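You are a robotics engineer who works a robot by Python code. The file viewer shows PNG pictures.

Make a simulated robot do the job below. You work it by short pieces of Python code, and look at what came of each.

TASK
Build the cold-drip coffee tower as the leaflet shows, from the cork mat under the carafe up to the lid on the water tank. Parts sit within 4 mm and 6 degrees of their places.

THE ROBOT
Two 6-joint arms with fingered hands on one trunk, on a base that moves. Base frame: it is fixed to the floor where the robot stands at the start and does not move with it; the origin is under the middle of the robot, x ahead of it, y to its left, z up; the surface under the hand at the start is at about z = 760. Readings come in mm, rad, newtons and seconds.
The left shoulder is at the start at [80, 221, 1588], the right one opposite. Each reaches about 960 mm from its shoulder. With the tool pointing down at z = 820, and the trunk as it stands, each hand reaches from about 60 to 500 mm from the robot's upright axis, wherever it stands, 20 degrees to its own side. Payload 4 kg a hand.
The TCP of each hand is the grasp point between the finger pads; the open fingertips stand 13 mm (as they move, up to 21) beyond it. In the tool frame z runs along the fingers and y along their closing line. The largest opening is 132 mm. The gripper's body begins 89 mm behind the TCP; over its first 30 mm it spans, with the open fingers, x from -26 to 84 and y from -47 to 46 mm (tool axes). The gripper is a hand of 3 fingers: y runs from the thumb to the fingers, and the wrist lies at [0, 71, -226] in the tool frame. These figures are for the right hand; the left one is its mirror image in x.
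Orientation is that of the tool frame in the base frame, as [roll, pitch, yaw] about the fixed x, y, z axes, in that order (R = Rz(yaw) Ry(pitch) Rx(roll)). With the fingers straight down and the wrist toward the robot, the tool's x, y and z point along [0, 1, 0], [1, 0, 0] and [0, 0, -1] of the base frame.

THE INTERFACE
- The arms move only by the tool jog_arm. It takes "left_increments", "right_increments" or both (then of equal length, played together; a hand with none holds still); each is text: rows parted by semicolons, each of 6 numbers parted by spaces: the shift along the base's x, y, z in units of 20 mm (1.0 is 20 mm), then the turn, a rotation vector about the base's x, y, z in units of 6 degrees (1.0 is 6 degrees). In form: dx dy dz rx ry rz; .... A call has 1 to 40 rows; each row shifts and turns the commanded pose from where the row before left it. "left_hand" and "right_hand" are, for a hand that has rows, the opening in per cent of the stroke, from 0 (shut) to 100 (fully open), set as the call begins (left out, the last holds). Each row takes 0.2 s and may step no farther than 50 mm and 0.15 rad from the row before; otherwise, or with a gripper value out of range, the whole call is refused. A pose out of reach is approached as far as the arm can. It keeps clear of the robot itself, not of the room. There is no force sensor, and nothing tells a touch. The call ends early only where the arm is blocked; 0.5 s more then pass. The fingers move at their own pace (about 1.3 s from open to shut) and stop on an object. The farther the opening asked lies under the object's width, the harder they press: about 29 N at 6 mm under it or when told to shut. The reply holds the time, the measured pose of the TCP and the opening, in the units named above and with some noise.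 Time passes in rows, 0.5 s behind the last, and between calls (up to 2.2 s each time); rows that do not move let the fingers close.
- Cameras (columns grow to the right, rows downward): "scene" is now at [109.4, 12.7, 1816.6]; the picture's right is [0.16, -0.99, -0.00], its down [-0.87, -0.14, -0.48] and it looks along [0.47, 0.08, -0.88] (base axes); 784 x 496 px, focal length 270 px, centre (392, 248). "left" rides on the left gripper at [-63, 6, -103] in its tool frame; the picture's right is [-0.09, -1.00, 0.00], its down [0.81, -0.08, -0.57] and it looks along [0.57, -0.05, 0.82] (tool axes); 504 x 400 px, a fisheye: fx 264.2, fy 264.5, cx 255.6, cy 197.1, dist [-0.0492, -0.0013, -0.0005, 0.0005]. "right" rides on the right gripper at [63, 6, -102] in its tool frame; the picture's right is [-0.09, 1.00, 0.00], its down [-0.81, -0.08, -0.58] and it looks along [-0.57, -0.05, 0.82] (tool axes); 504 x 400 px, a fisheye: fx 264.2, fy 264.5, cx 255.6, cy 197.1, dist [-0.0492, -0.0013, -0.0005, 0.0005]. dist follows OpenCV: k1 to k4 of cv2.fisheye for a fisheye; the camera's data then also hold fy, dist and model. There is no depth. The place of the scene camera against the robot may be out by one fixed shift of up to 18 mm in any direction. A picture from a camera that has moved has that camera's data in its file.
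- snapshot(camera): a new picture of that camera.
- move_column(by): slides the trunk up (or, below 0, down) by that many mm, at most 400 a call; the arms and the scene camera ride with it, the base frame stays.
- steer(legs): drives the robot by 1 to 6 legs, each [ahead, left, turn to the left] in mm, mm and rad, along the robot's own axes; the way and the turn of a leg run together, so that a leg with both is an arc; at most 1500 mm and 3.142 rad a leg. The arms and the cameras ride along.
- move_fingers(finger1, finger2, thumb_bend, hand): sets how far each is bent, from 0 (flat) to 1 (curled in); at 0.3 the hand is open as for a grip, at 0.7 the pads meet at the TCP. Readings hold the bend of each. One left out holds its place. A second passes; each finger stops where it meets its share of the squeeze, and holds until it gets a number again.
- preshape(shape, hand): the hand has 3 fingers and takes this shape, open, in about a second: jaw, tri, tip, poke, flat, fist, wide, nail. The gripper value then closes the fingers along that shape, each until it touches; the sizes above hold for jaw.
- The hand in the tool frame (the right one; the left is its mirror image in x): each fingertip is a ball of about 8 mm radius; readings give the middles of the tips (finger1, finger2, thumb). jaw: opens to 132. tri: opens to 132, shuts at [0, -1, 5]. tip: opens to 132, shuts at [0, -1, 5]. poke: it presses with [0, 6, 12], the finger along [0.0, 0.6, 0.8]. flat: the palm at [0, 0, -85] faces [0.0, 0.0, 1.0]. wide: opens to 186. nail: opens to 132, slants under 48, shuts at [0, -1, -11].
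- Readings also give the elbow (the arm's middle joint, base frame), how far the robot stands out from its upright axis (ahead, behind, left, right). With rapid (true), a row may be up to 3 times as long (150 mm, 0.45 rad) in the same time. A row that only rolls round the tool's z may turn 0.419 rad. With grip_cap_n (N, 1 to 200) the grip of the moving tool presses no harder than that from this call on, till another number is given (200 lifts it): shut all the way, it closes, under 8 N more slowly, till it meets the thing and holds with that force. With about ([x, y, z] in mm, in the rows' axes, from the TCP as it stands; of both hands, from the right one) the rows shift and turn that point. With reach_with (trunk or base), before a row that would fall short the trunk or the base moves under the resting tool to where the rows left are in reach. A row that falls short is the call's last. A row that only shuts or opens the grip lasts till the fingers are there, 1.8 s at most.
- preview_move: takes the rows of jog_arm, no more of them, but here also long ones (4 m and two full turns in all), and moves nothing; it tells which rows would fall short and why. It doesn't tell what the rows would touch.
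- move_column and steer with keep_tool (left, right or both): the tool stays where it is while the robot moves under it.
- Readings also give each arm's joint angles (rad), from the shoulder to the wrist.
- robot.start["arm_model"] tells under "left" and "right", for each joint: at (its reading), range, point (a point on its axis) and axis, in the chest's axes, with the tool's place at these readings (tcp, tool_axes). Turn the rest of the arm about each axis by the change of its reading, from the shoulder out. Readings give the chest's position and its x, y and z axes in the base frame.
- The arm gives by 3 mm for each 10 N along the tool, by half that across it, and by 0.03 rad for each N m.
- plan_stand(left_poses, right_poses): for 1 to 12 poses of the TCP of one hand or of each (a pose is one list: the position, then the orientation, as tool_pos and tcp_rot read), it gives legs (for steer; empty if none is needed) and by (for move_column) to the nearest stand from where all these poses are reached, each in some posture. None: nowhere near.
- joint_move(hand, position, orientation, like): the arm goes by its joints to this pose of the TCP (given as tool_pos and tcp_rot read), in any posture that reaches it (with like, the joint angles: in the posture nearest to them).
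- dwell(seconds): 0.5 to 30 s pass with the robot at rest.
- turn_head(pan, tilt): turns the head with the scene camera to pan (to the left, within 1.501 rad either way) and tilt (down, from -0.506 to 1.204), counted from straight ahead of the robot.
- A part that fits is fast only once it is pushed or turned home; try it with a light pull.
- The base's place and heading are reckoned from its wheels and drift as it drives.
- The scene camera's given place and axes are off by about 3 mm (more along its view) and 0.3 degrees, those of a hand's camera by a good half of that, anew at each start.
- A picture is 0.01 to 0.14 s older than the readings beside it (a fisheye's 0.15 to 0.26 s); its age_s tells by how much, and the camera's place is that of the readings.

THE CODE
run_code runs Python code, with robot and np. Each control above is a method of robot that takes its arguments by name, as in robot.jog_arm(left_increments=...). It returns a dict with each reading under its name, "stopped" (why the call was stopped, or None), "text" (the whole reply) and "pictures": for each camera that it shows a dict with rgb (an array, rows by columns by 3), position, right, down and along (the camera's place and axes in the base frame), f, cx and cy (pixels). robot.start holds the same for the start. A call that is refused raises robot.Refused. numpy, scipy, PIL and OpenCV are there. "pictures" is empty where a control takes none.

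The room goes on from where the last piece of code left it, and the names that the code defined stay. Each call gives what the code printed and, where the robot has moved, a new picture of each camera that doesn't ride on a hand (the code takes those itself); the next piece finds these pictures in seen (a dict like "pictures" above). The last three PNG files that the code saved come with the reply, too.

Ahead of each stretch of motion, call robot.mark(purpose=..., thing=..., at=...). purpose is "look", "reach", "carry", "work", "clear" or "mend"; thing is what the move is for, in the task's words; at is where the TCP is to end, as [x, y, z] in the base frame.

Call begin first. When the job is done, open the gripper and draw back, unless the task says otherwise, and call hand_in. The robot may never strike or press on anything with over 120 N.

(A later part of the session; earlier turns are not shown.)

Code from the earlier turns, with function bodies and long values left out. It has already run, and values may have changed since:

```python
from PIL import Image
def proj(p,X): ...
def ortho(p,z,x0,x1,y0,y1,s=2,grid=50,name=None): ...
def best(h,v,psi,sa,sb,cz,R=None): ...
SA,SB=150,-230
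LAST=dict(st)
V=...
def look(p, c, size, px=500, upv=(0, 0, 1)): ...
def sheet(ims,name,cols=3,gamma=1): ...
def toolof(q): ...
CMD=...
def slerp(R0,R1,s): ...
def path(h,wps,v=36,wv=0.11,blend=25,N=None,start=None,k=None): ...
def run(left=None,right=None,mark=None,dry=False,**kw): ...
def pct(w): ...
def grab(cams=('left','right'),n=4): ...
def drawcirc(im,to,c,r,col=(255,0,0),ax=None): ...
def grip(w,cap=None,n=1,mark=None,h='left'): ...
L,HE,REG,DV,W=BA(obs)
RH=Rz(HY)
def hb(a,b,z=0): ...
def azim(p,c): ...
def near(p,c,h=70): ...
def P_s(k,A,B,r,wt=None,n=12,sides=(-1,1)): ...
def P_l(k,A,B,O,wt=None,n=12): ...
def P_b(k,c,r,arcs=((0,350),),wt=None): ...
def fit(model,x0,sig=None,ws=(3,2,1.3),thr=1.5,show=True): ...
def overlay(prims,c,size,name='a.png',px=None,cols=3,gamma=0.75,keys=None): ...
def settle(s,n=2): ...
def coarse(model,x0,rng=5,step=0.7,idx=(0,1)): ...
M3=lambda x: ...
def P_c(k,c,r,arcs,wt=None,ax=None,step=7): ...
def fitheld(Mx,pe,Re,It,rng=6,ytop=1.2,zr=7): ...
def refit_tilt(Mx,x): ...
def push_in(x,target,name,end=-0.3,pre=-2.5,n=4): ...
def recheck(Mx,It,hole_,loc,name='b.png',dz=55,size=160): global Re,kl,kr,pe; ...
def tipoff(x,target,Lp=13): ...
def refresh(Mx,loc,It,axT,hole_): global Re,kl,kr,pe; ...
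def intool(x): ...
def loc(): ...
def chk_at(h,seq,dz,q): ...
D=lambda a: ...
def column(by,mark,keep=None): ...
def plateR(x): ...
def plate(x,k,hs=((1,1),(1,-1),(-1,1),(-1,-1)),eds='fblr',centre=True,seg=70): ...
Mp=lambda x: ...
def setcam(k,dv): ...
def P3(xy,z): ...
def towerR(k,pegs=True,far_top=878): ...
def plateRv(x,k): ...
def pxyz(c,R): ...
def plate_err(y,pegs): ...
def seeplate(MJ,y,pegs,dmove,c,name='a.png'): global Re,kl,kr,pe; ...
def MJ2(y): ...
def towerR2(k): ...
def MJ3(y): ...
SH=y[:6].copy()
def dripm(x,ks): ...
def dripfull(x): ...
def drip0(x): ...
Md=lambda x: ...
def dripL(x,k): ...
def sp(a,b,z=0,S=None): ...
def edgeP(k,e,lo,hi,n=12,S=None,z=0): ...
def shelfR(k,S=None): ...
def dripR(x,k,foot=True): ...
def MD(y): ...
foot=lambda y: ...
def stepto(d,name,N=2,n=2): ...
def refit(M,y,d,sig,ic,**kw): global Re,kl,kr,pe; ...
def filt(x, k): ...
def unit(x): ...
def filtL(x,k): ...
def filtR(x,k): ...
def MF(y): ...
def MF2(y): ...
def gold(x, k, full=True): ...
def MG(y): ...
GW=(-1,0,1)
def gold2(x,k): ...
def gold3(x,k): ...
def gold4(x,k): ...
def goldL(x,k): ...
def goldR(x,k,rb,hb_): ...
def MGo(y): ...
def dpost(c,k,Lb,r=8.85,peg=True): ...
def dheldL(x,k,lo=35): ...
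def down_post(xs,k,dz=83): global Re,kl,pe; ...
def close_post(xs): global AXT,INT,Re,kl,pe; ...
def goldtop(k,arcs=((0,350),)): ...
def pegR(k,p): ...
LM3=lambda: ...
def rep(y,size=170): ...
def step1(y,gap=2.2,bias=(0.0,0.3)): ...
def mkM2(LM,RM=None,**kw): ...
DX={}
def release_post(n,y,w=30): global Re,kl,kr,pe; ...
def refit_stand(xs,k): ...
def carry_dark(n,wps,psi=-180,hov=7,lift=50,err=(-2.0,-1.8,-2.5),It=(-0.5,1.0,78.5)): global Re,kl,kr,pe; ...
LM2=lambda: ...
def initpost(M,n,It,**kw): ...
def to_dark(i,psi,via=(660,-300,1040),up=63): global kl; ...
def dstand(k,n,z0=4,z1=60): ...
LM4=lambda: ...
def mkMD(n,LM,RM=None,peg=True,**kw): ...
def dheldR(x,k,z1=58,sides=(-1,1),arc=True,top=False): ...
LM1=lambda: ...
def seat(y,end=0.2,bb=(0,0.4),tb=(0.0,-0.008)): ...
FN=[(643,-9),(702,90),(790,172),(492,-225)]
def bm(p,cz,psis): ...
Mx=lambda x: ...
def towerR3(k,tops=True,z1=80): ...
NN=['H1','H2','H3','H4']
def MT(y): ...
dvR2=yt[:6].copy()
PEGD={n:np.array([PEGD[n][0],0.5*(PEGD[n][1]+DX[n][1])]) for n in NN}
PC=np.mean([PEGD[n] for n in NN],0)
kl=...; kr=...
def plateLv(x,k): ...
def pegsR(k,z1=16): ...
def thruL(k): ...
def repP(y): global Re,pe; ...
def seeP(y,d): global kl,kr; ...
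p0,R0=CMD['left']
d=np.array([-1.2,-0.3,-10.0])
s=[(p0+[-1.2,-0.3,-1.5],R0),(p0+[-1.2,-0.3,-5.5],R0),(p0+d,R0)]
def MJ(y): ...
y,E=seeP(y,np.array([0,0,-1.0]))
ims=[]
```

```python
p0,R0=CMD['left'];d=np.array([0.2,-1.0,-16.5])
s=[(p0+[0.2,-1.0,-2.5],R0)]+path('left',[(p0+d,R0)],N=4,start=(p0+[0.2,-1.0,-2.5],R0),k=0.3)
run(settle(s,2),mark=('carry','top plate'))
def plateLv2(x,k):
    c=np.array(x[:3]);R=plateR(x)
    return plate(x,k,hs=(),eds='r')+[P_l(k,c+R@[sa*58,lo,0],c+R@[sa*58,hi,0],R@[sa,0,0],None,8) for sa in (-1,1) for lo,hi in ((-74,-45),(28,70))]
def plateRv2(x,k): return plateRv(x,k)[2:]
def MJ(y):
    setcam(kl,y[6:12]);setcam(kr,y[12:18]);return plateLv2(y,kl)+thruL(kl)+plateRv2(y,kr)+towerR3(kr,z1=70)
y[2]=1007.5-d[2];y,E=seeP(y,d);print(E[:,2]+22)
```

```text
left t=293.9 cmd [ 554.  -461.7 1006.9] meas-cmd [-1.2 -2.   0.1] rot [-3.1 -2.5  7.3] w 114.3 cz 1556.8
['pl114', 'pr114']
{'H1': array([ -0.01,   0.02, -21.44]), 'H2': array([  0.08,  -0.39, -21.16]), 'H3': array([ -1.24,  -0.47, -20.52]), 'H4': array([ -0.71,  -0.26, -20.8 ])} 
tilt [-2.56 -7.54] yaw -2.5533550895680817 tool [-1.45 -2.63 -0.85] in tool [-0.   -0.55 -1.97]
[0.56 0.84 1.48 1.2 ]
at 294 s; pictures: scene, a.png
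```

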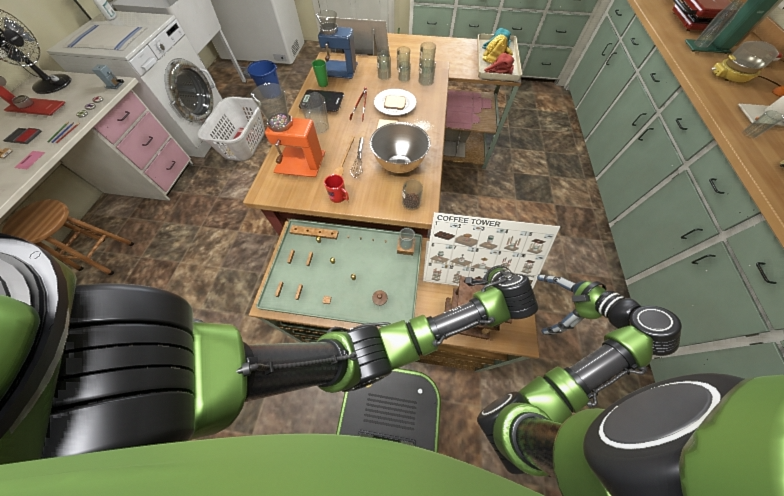

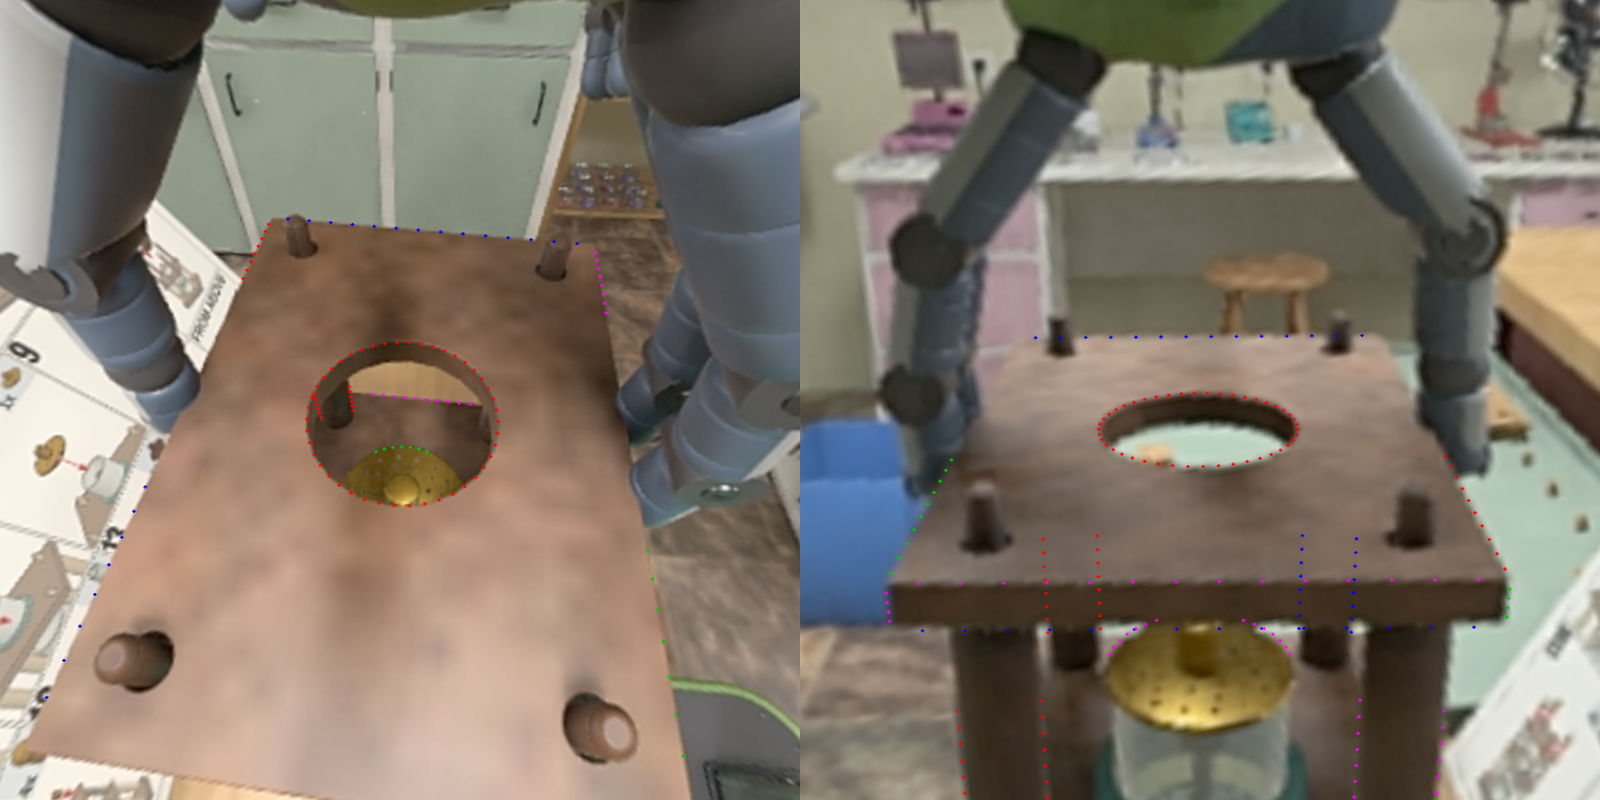

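```python
grip(131,mark=('clear','top plate'),n=2)
def towerR4(k):
    o=[edgeP(k,'r',-54,54,14)]+[P_l(k,sp(sa*58,-78,-2),sp(sa*58,-78,-8),plateR(SH)@[sa,0,0],None,4) for sa in (-1,1)]
    o+=[P_l(k,hb(-56,-82),hb(56,-82),RH@[0,-1,0],None,14)]
    for n in ('H2','H3'): c=P3(DX[n][:2],899.6);o+=[P_s(k,c+[0,0,15],c+[0,0,70],8.75,(1,1,1),14),P_c(k,c,8.75,near(W[k],c,60),(1,1,1),None,15)]
    return o
def pegtop(k,n,p,z=1019.3): 
    c=P3(p,z);return [P_s(k,c-[0,0,3],c-[0,0,10],4,None,5),P_c(k,c,2.2,[(0,340)],(-1,-1,-1),None,30)]
def MJ(y):
    setcam(kl,y[6:12]);setcam(kr,y[12:18]);return plateLv2(y,kl)+thruL(kl)[:2]+plateRv2(y,kr)+towerR4(kr)
y,E=seeP(y,np.array([0,0,-0.4]));print(E[:,2]+22);TP=y[:6].copy();yTP=y.copy();kTP=(kl,kr)
def MPG(x):
    o=[]
    for i,n in enumerate(NN):
        o+=pegtop(kl,n,x[2*i:2*i+2],x[8])[:2 if n in('H1','H4') else 1]+pegtop(kr,n,x[2*i:2*i+2],x[8])[:1]
    return o
xp=fit(MPG,np.r_[np.concatenate([PEGD[n] for n in NN]),1019.3],sig=np.r_[np.full(8,0.7),1],ws=(2.5,1.5,1.3));overlay(MPG(xp),P3(PC,1010),190,px=800,name='b.png')
print({n:(xp[2*i:2*i+2]-PEGD[n]).round(2) for i,n in enumerate(NN)},TP)
```

```text
left t=295.3 cmd [ 554.  -461.7 1006.9] meas-cmd [-1.3 -1.7 -2. ] rot [-1.2 -3.5  7.3] w 131.7 cz 1556.7
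['pl115', 'pr115']
{'H1': array([ -0.57,   0.25, -21.44]), 'H2': array([  0.13,  -0.19, -21.06]), 'H3': array([ -1.17,   0.14, -21.21]), 'H4': array([ -1.25,   0.38, -21.58])} 
tilt [-2.97  1.88] yaw -2.273756292428098 tool [-1.94 -1.99 -1.94] in tool [ 0.2  -0.91 -2.72]
[0.56 0.94 0.79 0.42]
[ 513.43  -400.183  508.771 -523.983  593.275 -527.922  597.966 -403.718 1019.824] sd [0.12 0.05 0.08 0.26 0.12 0.32 0.16 0.04 0.29] res -0.23(7) 0.25(11) 0.50(8) -0.05(9) 0.08(8) 0.39(9) 0.59(10) 0.08(8) -0.06(11) 0.37(10)
{'H1': array([-0.51,  0.26]), 'H2': array([0.46, 0.22]), 'H3': array([-0.3 , -0.05]), 'H4': array([-0.62,  0.18])} [ 552.9  -463.93 1007.68   -0.      0.     -0.04]
at 295 s; pictures: scene, a.png, b.png
```

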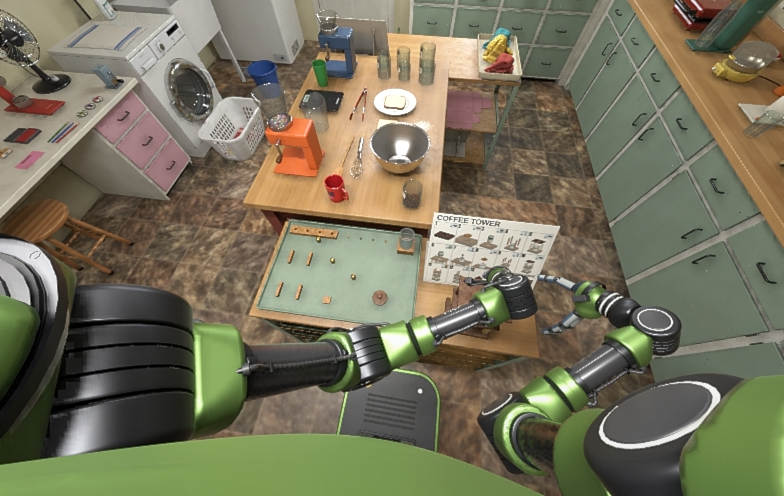

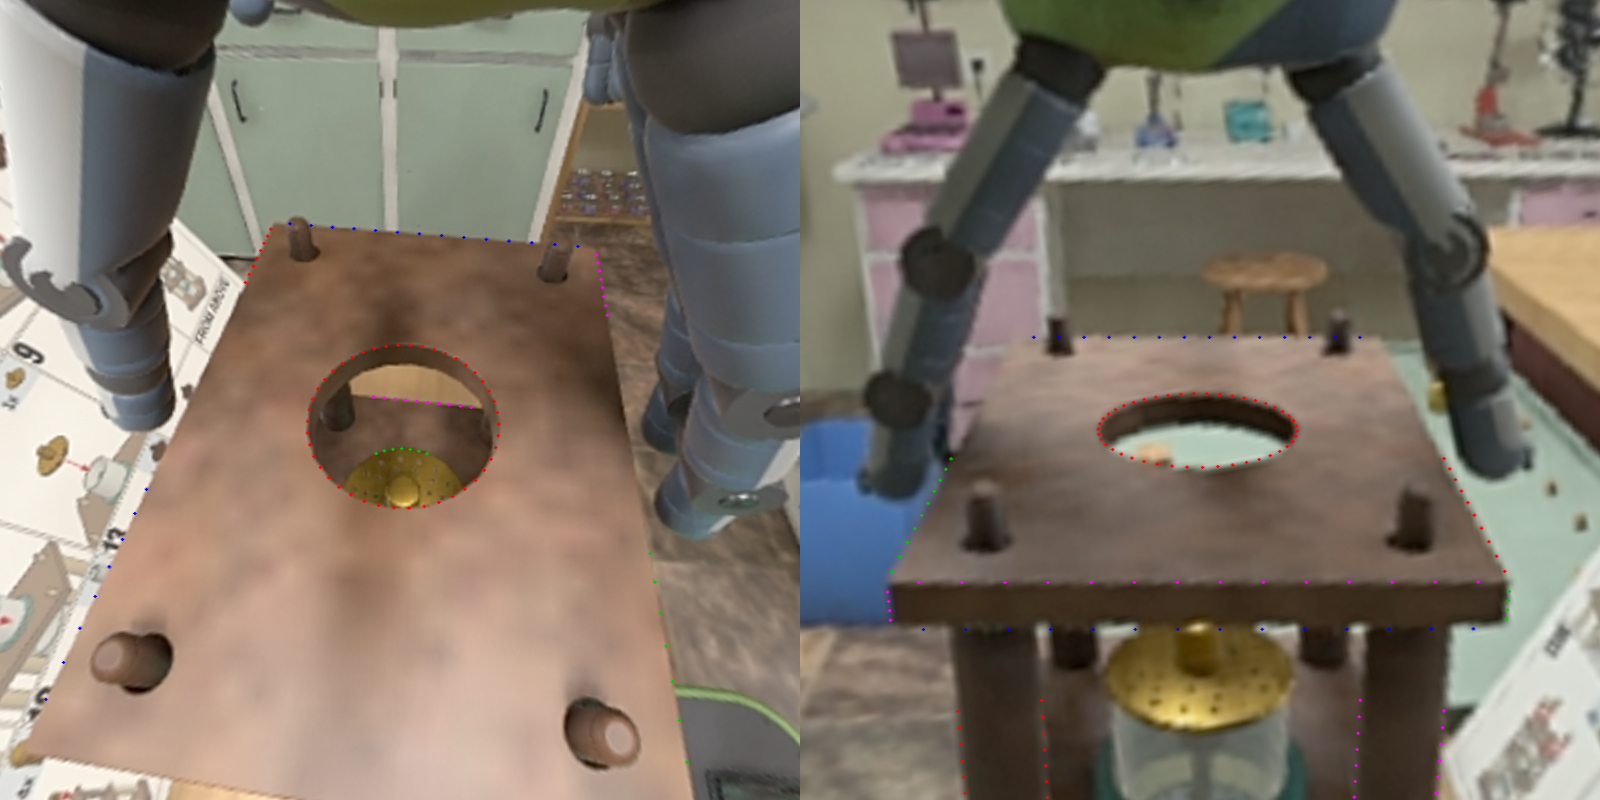

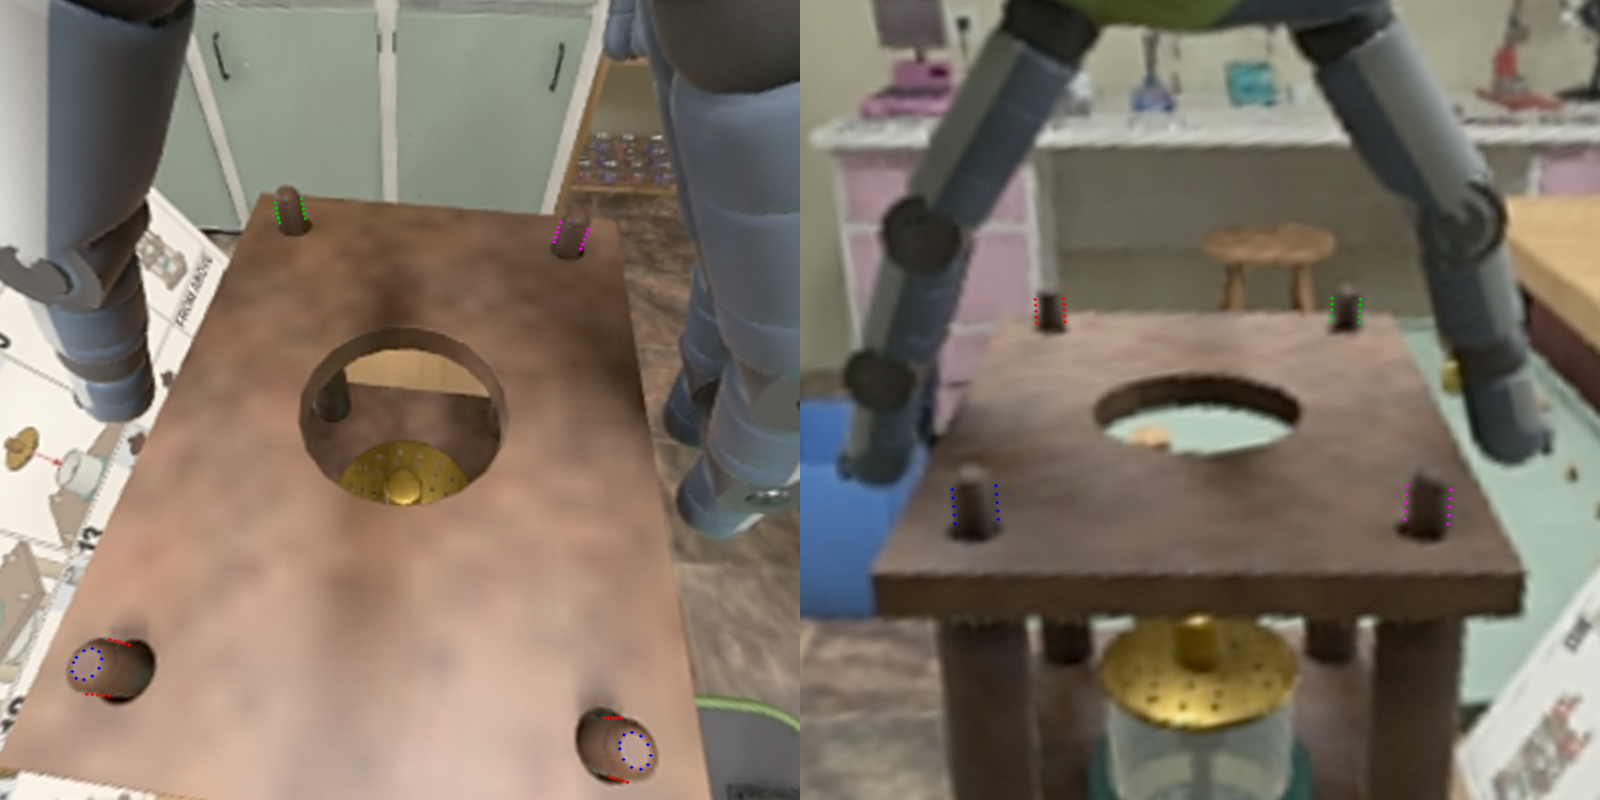

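```python
PEGT={n:xp[2*i:2*i+2].copy() for i,n in enumerate(NN)};ZTT=1019.8;ZTP=1007.6
def viewsof(T,dmax=330,cam='pl'):
    T=np.array(T,float);good=[]
    for k in W:
        if not k.startswith(cam): continue
        d=T-W[k]['position']
        if d@W[k]['along']<=0: continue
        uv=proj(W[k],T[None])[0]
        if np.hypot(uv[0]-255,uv[1]-197)<245 and 15<uv[1]<365 and np.linalg.norm(d)<dmax: good.append((k,round(np.linalg.norm(d)),round(np.degrees(np.arcsin(-d[2]/np.linalg.norm(d)))),round(azim(W[k],T))))
    return good
ims=[]
for f in FN:
    g=viewsof((*f,785));print(f,g)
    g=sorted(g,key=lambda t:t[1]+2*t[2])[:5]
    row=[look(W[t[0]],(*f,785),70,280)[0] for t in g];print([t[0] for t in g])
    ims+=row+[np.zeros((280,280,3),np.uint8)]*(5-len(row))
sheet(ims,'a.png',5,0.85)
Image.fromarray(look(W['pl94'],[735,-350,848],110,700)[0]).save('b.png')
```

```text
(643, -9) [('pl0', 295, 77, -109), ('pl2', 323, 51, 156), ('pl3', 323, 51, 156), ('pl4', 228, 36, 152), ('pl5', 214, 29, 152), ('pl59', 198, 52, -180), ('pl60', 198, 52, -180), ('pl61', 179, 47, -180), ('pl62', 176, 47, 179), ('pl69', 145, 69, 49), ('pl70', 117, 63, 49), ('pl71', 117, 63, 49), ('pl99', 284, 53, 37)]
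['pl70', 'pl71', 'pl62', 'pl5', 'pl61']
(702, 90) [('pl4', 260, 31, -177), ('pl20', 274, 66, 44), ('pl21', 220, 60, 42), ('pl26', 291, 59, 58), ('pl27', 243, 51, 59), ('pl31', 316, 52, 67), ('pl32', 275, 43, 68), ('pl38', 309, 37, 73), ('pl5', 247, 25, -177), ('pl59', 259, 37, -151), ('pl60', 259, 37, -151), ('pl61', 245, 32, -151), ('pl62', 240, 33, -151), ('pl69', 150, 64, -112), ('pl70', 123, 58, -112), ('pl71', 123, 58, -112)]
['pl70', 'pl71', 'pl69', 'pl5', 'pl62']
(790, 172) [('pl20', 250, 88, -152), ('pl21', 191, 87, -130), ('pl26', 254, 79, 101), ('pl27', 194, 75, 100), ('pl31', 267, 68, 97), ('pl32', 215, 61, 97), ('pl37', 294, 59, 95), ('pl38', 243, 51, 96), ('pl46', 159, 57, -174), ('pl47', 139, 52, -173), ('pl48', 142, 53, -174)]
['pl47', 'pl48', 'pl46', 'pl32', 'pl27']
(492, -225) [('pl59', 267, 36, 82), ('pl60', 267, 36, 82), ('pl61', 254, 31, 82), ('pl62', 255, 30, 82)]
['pl62', 'pl61', 'pl59', 'pl60']
at 295 s; pictures: a.png, b.png
```

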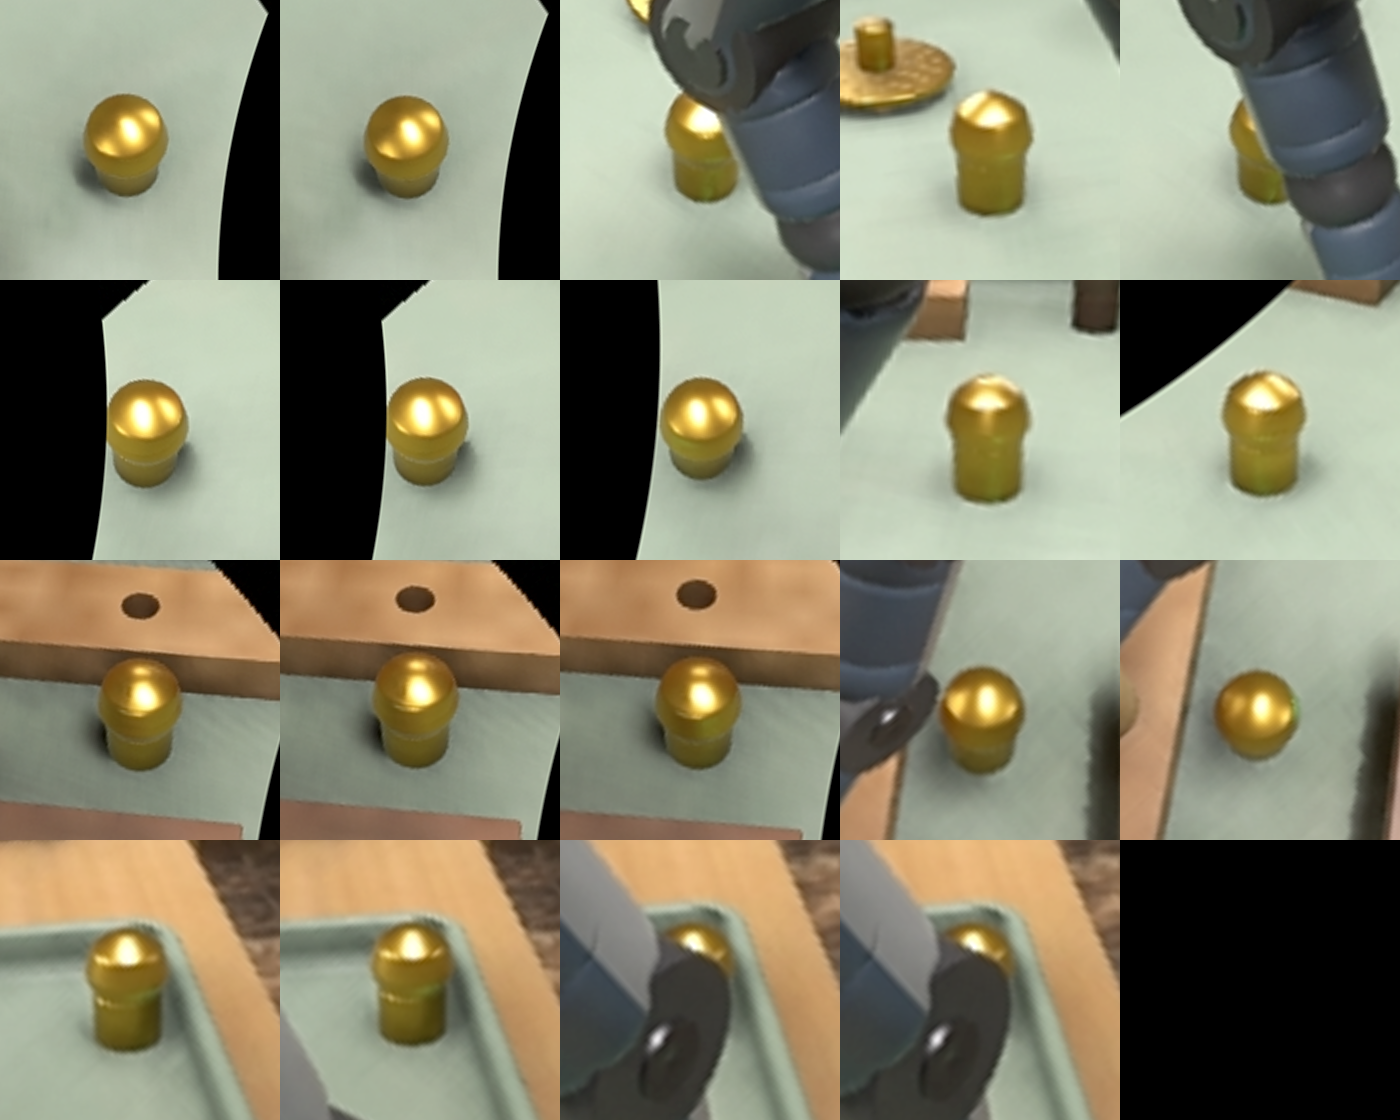

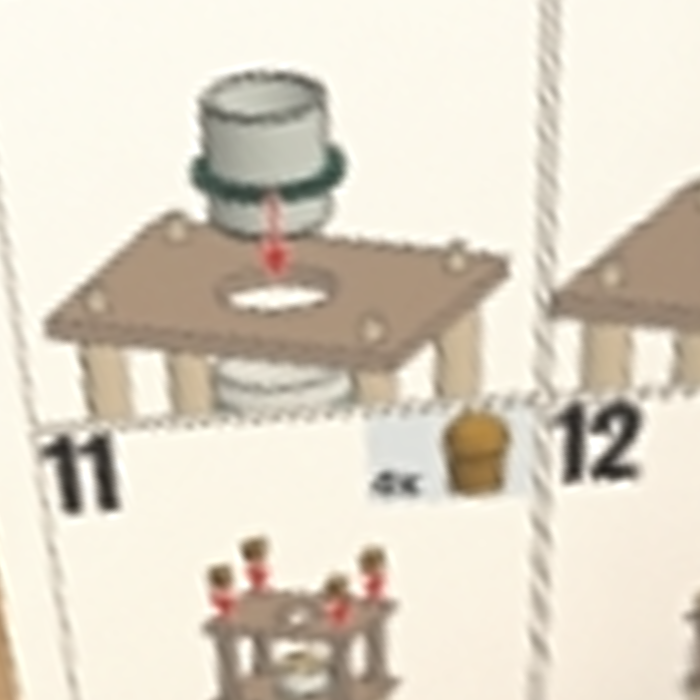

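```python
def fin(x,k,S,top=True,cyl=True):
    # x: bottom centre, tilts; S: r1,r2,h2,ht
    c=np.array(x[:3]);ax=unit(x);A=azim(W[k],c);o=[]
    if cyl: o+=[P_c(k,c,S[0],[(A-65,A+65)],GW,ax,10),P_s(k,c+1*ax,c+7*ax,S[0],GW,5)]
    if top: o+=[P_b(k,c+S[2]*ax,S[1],((-15,25),(155,195)),GW),P_b(k,c+(S[3]-S[1])*ax,S[1],((60,120),),GW)]
    return o
FX=[];prs=[]
sets=[['pl70','pl5','pl4','pl69'],['pl70','pl5','pl62','pl69'],['pl47','pl46','pl32','pl38'],['pl61','pl62']]
for f,kk in zip(FN,sets):
    def MP(y):
        o=[]
        for j,k in enumerate(kk): o+=fin(np.r_[y[:3]+y[7+3*j:10+3*j],0,0],k,y[3:7])
        return o
    y0=np.r_[f,767.6,8.5,10,22,32,np.zeros(3*len(kk))];y0=coarse(MP,y0,rng=5,step=1.25,idx=(0,1))
    y=fit(MP,y0,sig=np.r_[3,3,0.5,0.5,0.5,2,2,np.full(3*len(kk),0.9)],ws=(3,2,1.3),show=False);print(y[:7]);FX.append(y[:3].copy())
    overlay(MP(y),(*f,785),55,px=350,cols=4,name='t%d.png'%len(FX))
ims=[np.array(Image.open('t%d.png'%i)) for i in (1,2,3,4)];ims[3]=np.hstack([ims[3],np.zeros_like(ims[3])]);Image.fromarray(np.vstack(ims)).save('a.png')
```

```text
[645.6  -11.55 767.6    8.46  10.05  17.87  28.83]
[702.06  88.53 767.7    8.3    9.97  18.39  29.42]
[789.06 172.67 767.3    8.36  10.25  18.07  29.72]
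[ 494.18 -229.44  767.62    8.29    9.97   18.71   28.58]
at 295 s; pictures: t3.png, t4.png, a.png
```

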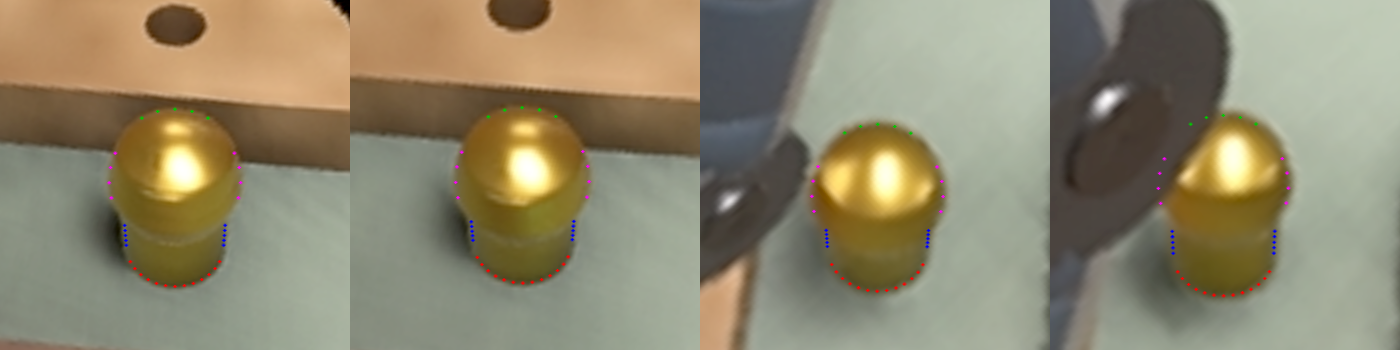

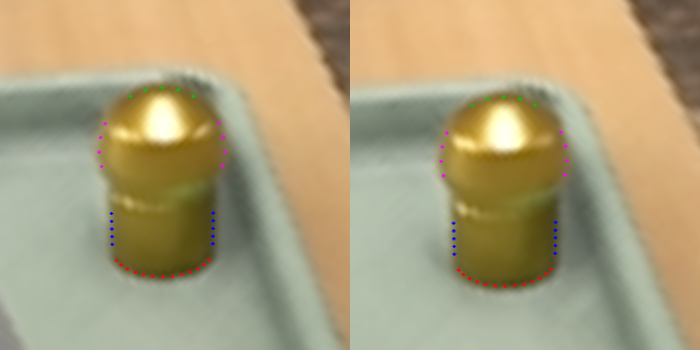

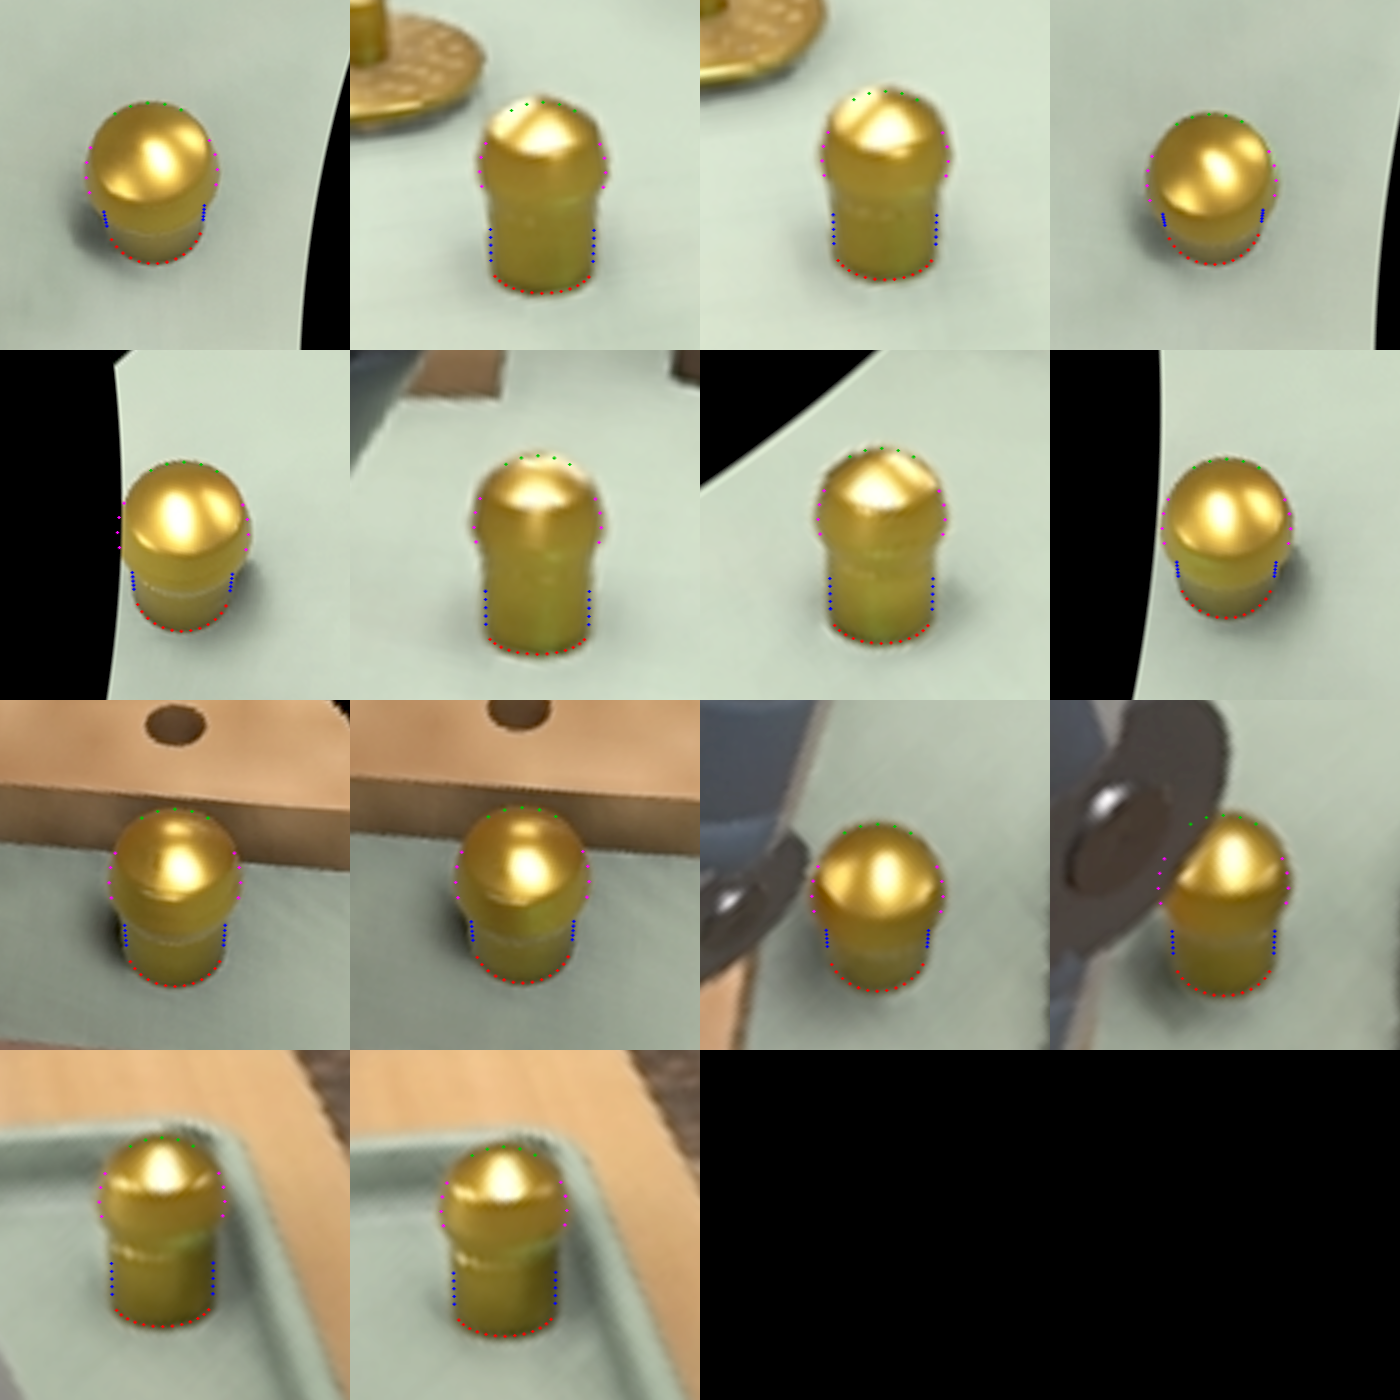

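```python
print([k for k in L.keys()]);
ims=[]
for k,z in (('pl21',767.6),('pl21',785),('pl47',767.6),('pl47',785)):
    ims.append(ortho(W[k],z,750,850,120,220,s=4.5,grid=10))
for k,z in (('pl61',767.6),('pl61',775)):
    ims.append(ortho(W[k],z,450,550,-280,-180,s=4.5,grid=10))
sheet(ims,'a.png',3)
```

```text
['H1', 'H2', 'H3', 'H4', 'Hc', 'A1', 'A2', 'A3', 'A4', 'Ac', 'B1', 'B2', 'B3', 'B4', 'Bc', 'cork', 'filt', 'gold', 'lid']
at 295 s; pictures: a.png
```

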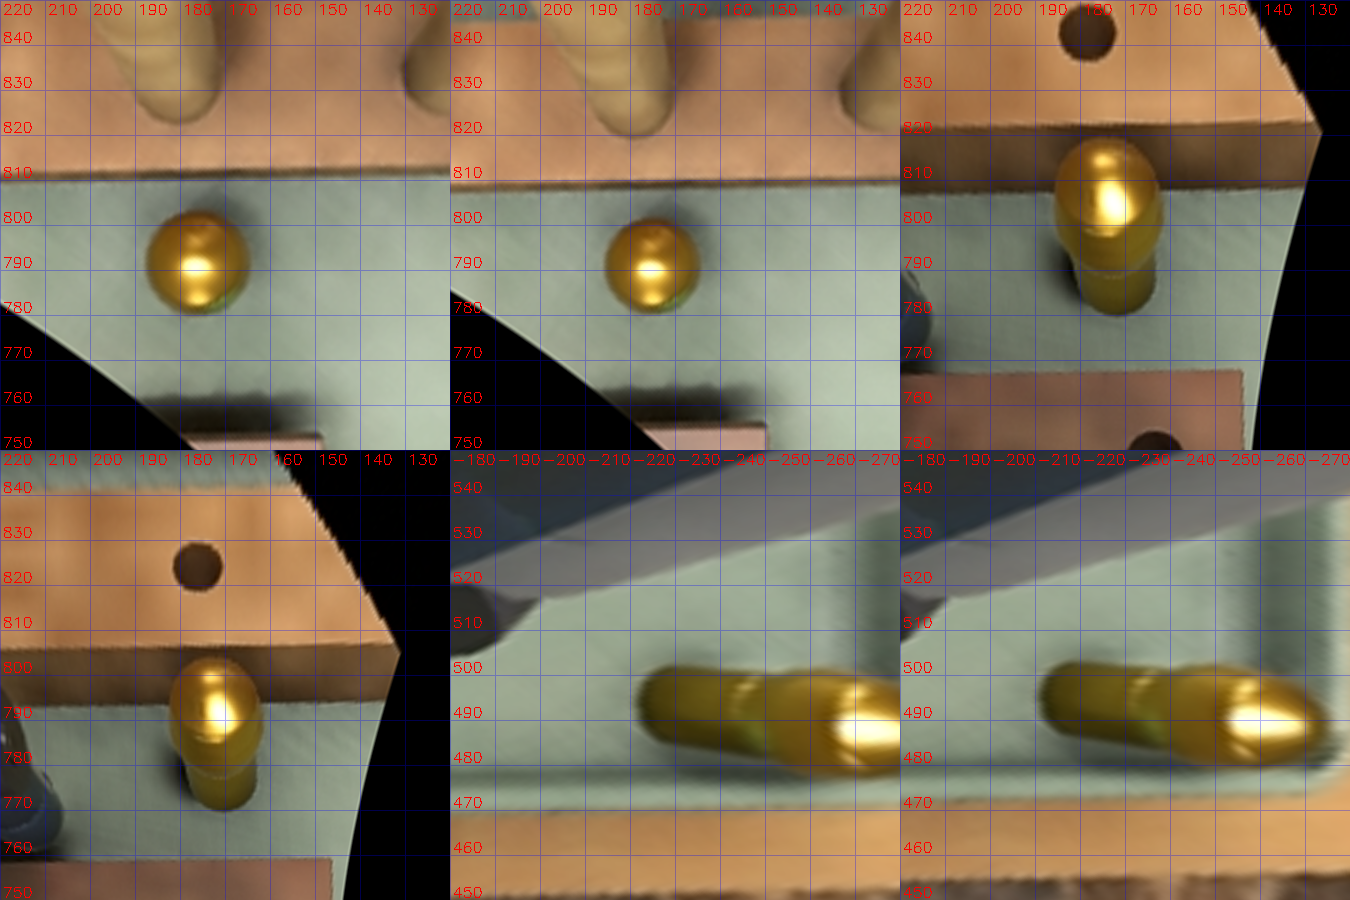

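```python
for cz_ in (1460,1470,1485): print(cz_,[(ps,round(float(best('left',(789,173,786),ps,SA-6,SB,cz_)[0]),2)) for ps in (-105,-110,-115,-120)],[(ps,round(float(best('left',(494,-229,790),ps,SA-6,SB,cz_)[0]),2)) for ps in (-110,-135,-160,-175)],[(ps,round(float(best('left',(825,-205,862),ps,SA-6,SB,cz_)[0]),2)) for ps in (-145,-160,-175,-182)])
FS=[8.4,10.05,18.3,29.3]
def overfin(c,psi,z=822):
    R=D(psi);return np.array([c[0],c[1],z])-R[:,1]*2.0+[1.8,1.5,2.5],R
p0,R0=CMD['left']
run(path('left',[(p0+[0,0,42],R0)],N=3),mark=('clear','top plate'))
pg,Rg=overfin(FX[0],-145)
s=path('left',[([575,-290,1050],D(-170)),(pg+[-6,-30,72+35],Rg),(pg+[0,0,72],Rg)],v=42,blend=22)
run(s,mark=('reach','finial'),left_hand=pct(40))
column(-72,('reach','finial'))
kl,=grab(('left',));pe,Re=toolof(W[kl]);print(pe-CMD['left'][0])
def fitfin(k,c,z0=767.5,sz=0.6):
    Mx=lambda x:fin(np.r_[x[:3],0,0],k,FS);x=fit(Mx,coarse(Mx,[c[0],c[1],z0],rng=6,step=1.0,idx=(0,1)),sig=[3,3,sz],ws=(2,1.3));overlay(Mx(x),[c[0],c[1],785],100,px=600)
    print('in tool',Re.T@(x-pe));return x
xf=fitfin(kl,FX[0])
```

```text
1460 [(-105, 0.41), (-110, 0.49), (-115, 0.56), (-120, 0.61)] [(-110, 0.19), (-135, 0.44), (-160, 0.72), (-175, 0.89)] [(-145, 0.67), (-160, 0.79), (-175, 0.47), (-182, 0.3)]
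1470 [(-105, -1.0), (-110, 0.35), (-115, 0.45), (-120, 0.51)] [(-110, 0.22), (-135, 0.46), (-160, 0.75), (-175, 0.93)] [(-145, 0.6), (-160, 0.74), (-175, 0.49), (-182, 0.31)]
1485 [(-105, -1.0), (-110, -1.0), (-115, -1.0), (-120, 0.24)] [(-110, 0.25), (-135, 0.5), (-160, 0.78), (-175, 0.96)] [(-145, 0.48), (-160, 0.65), (-175, 0.53), (-182, 0.34)]
left t=296.4 cmd [ 554.  -461.7 1048.9] meas-cmd [-1.4 -2.2 -1.4] rot [-3.2 -3.5  7.3] w 131.7 cz 1556.7
left t=300.6 cmd [649.   -8.9 896.5] meas-cmd [-0.9 -3.6 -2.1] rot [ 2.3 -1.6 -1.6] w 40.8 cz 1556.8
left t=302.0 cmd [649.   -8.9 824.5] meas-cmd [-1.6 -3.3 -2. ] rot [ 4.3 -2.6  1.4] w 40.8 cz 1485.0
right t=302.0 cmd [ 548.8 -619.2  973.6] meas-cmd [ 0.3 -0.4 -0.2] rot [ 1.5  0.6 -4.4] w 132.0 cz 1485.0
[-737.0, 103.0]
['pl116']
[-0.09 -2.86 -2.16]
[645.778 -11.198 766.683] sd [0.14 0.17 0.51] res 0.10(13) -0.56(10) 0.28(8) 0.04(5)
in tool [-2.21  2.41 55.65]
at 302 s; pictures: scene, a.png
```

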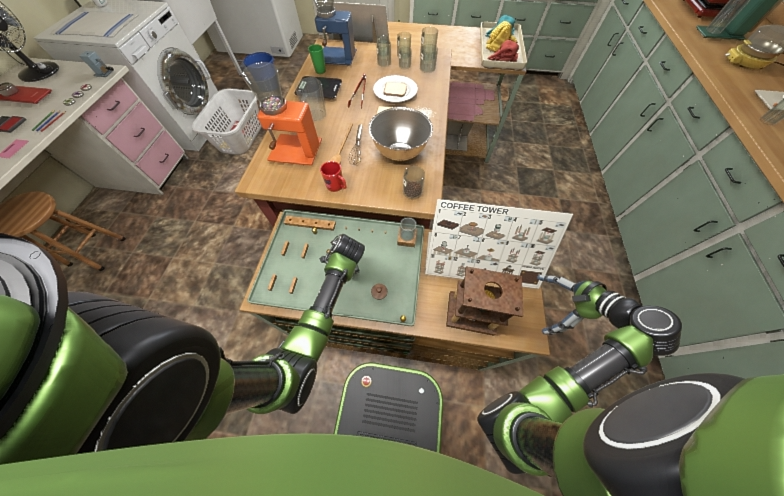

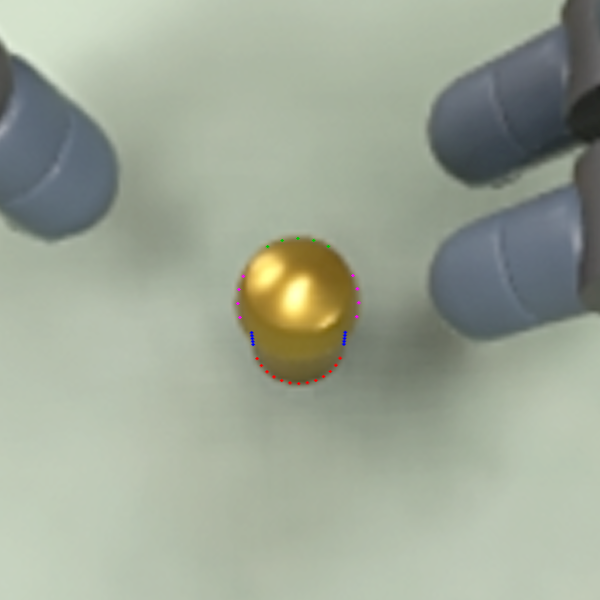

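```python
def down_fin(x,k,dz=20,w=31):
    global kl,pe,Re
    pe,Re=toolof(W[k]);d=np.array(x[:3])-(pe+Re@[0,2.2,dz]);p0,R0=CMD['left'];print('d',d)
    s=path('left',[(p0+d*[1,1,0.3],R0),(p0+d,R0)],blend=5,N=4)
    run(settle(s,2),mark=('reach','finial'),left_hand=pct(w))
    kl,=grab(('left',));pe,Re=toolof(W[kl]);Mx=lambda x:fin(np.r_[x[:3],0,0],kl,FS)
    x=fit(Mx,coarse(Mx,pe+Re@[0,2.2,dz],rng=3,step=1.0,idx=(0,1)),sig=[3,3,0.8],ws=(3,2,1.3));overlay(Mx(x),pe+[0,0,-8],80,px=600)
    print('in tool',Re.T@(x[:3]-pe));return x
xf=down_fin(xf,kl)
```

```text
d [ -1.39   1.78 -35.65]
left t=303.3 cmd [647.6  -7.1 788.9] meas-cmd [-1.2 -3.6 -3.4] rot [ 4.3 -2.6  1.4] w 32.4 cz 1485.1
['pl117']
[644.707 -10.484 769.448] sd [0.11 0.13 0.31] res -0.08(13) -0.00(10) 0.27(8) -0.16(5)
in tool [-0.36  1.36 15.62]
at 303 s; pictures: scene, a.png
```

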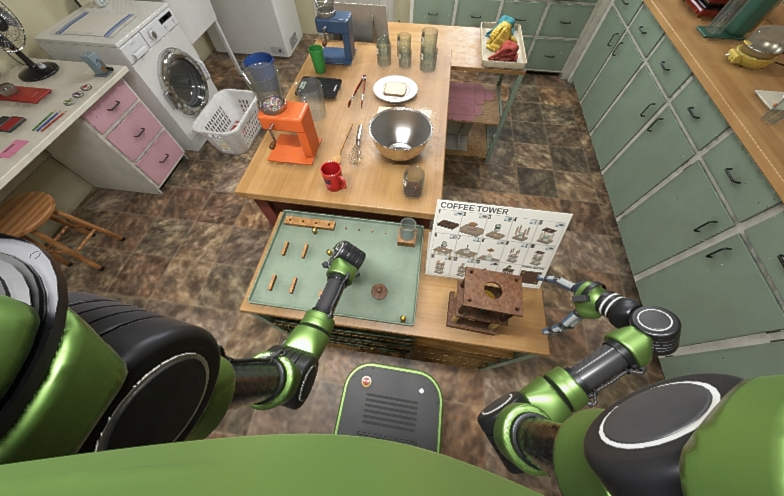

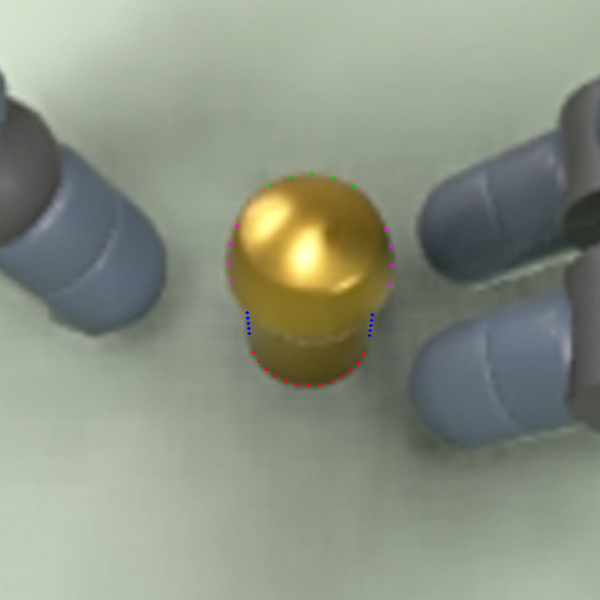

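```python
def close_fin():
    global kl,pe,Re
    grip(0,cap=10,n=2,mark=('reach','finial'));print(LAST['left_fingertips']);assert 4<LAST['left_width']<16
    kl,=grab(('left',));pe,Re=toolof(W[kl])
    Image.fromarray(look(W[kl],pe+[0,0,-8],70,600)[0]).save('b.png')
close_fin()
```

```text
left t=304.9 cmd [647.6  -7.1 788.9] meas-cmd [-1.4 -3.5 -3.5] rot [ 2.3 -1.6 -1.6] w 12.6 cz 1485.1
[[-12.8, 12.4, 5.5], [12.2, 15.0, 5.2], [-0.1, -12.8, 2.7]]
['pl118']
at 305 s; pictures: scene, b.png
```

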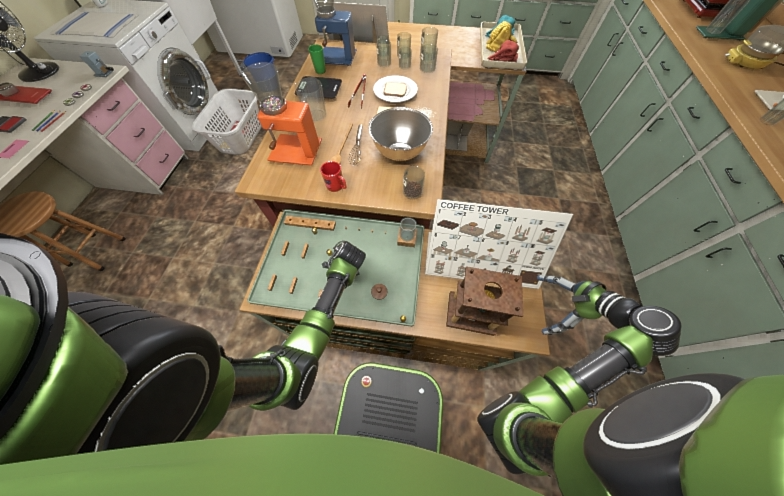

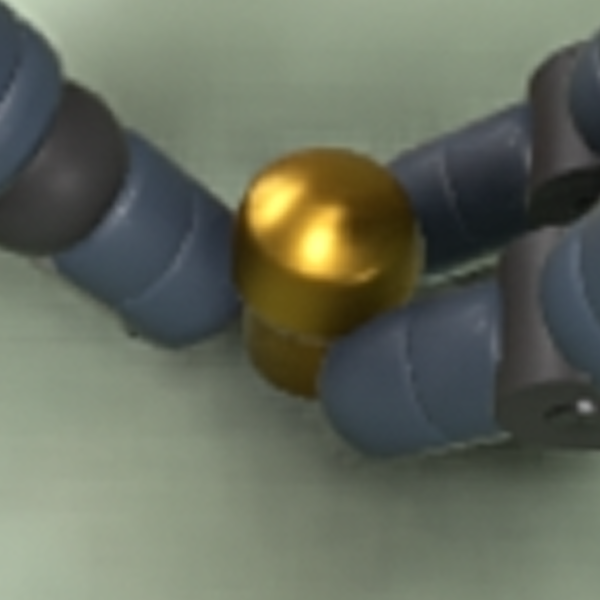

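```python
def carry_fin(n,wps,It=(0.5,2.0,18.5),psi=-184,hov=7,lift=40,err=(-2.0,-2.2,-2.3)):
    global kl,kr,pe,Re
    p0,R0=CMD['left'];R=D(psi);e=P3(PEGT[n],ZTT+hov)-R@np.array(It)-np.array(err)
    s=path('left',[(p0+[0,0,lift],R0)]+[(np.array(q,float),slerp(R0,R,f)) for q,f in wps]+[(e+[0,0,16],R),(e,R)],blend=18,v=40)
    run(settle(s),mark=('carry','finial'));kl,kr=grab();pe,Re=toolof(W[kl]);print(pe-CMD['left'][0],LAST['left_fingertips']);setcam(kr,dvR2)
    sheet([look(W[k],P3(PEGT[n],1025),150,700)[0] for k in (kl,kr)],'a.png',2,0.8)
carry_fin('H3',[((630,-270,1055),0.7)])
```

```text
left t=310.4 cmd [ 597.3 -525.4 1047.6] meas-cmd [-2.1 -2.6 -2.6] rot [2.2 3.4 2. ] w 11.7 cz 1485.2
['pl119', 'pr119']
[-1.93 -3.37 -4.14] [[-12.2, 9.9, 4.0], [11.8, 14.0, 4.8], [0.6, -12.1, 3.3]]
at 310 s; pictures: scene, a.png
```

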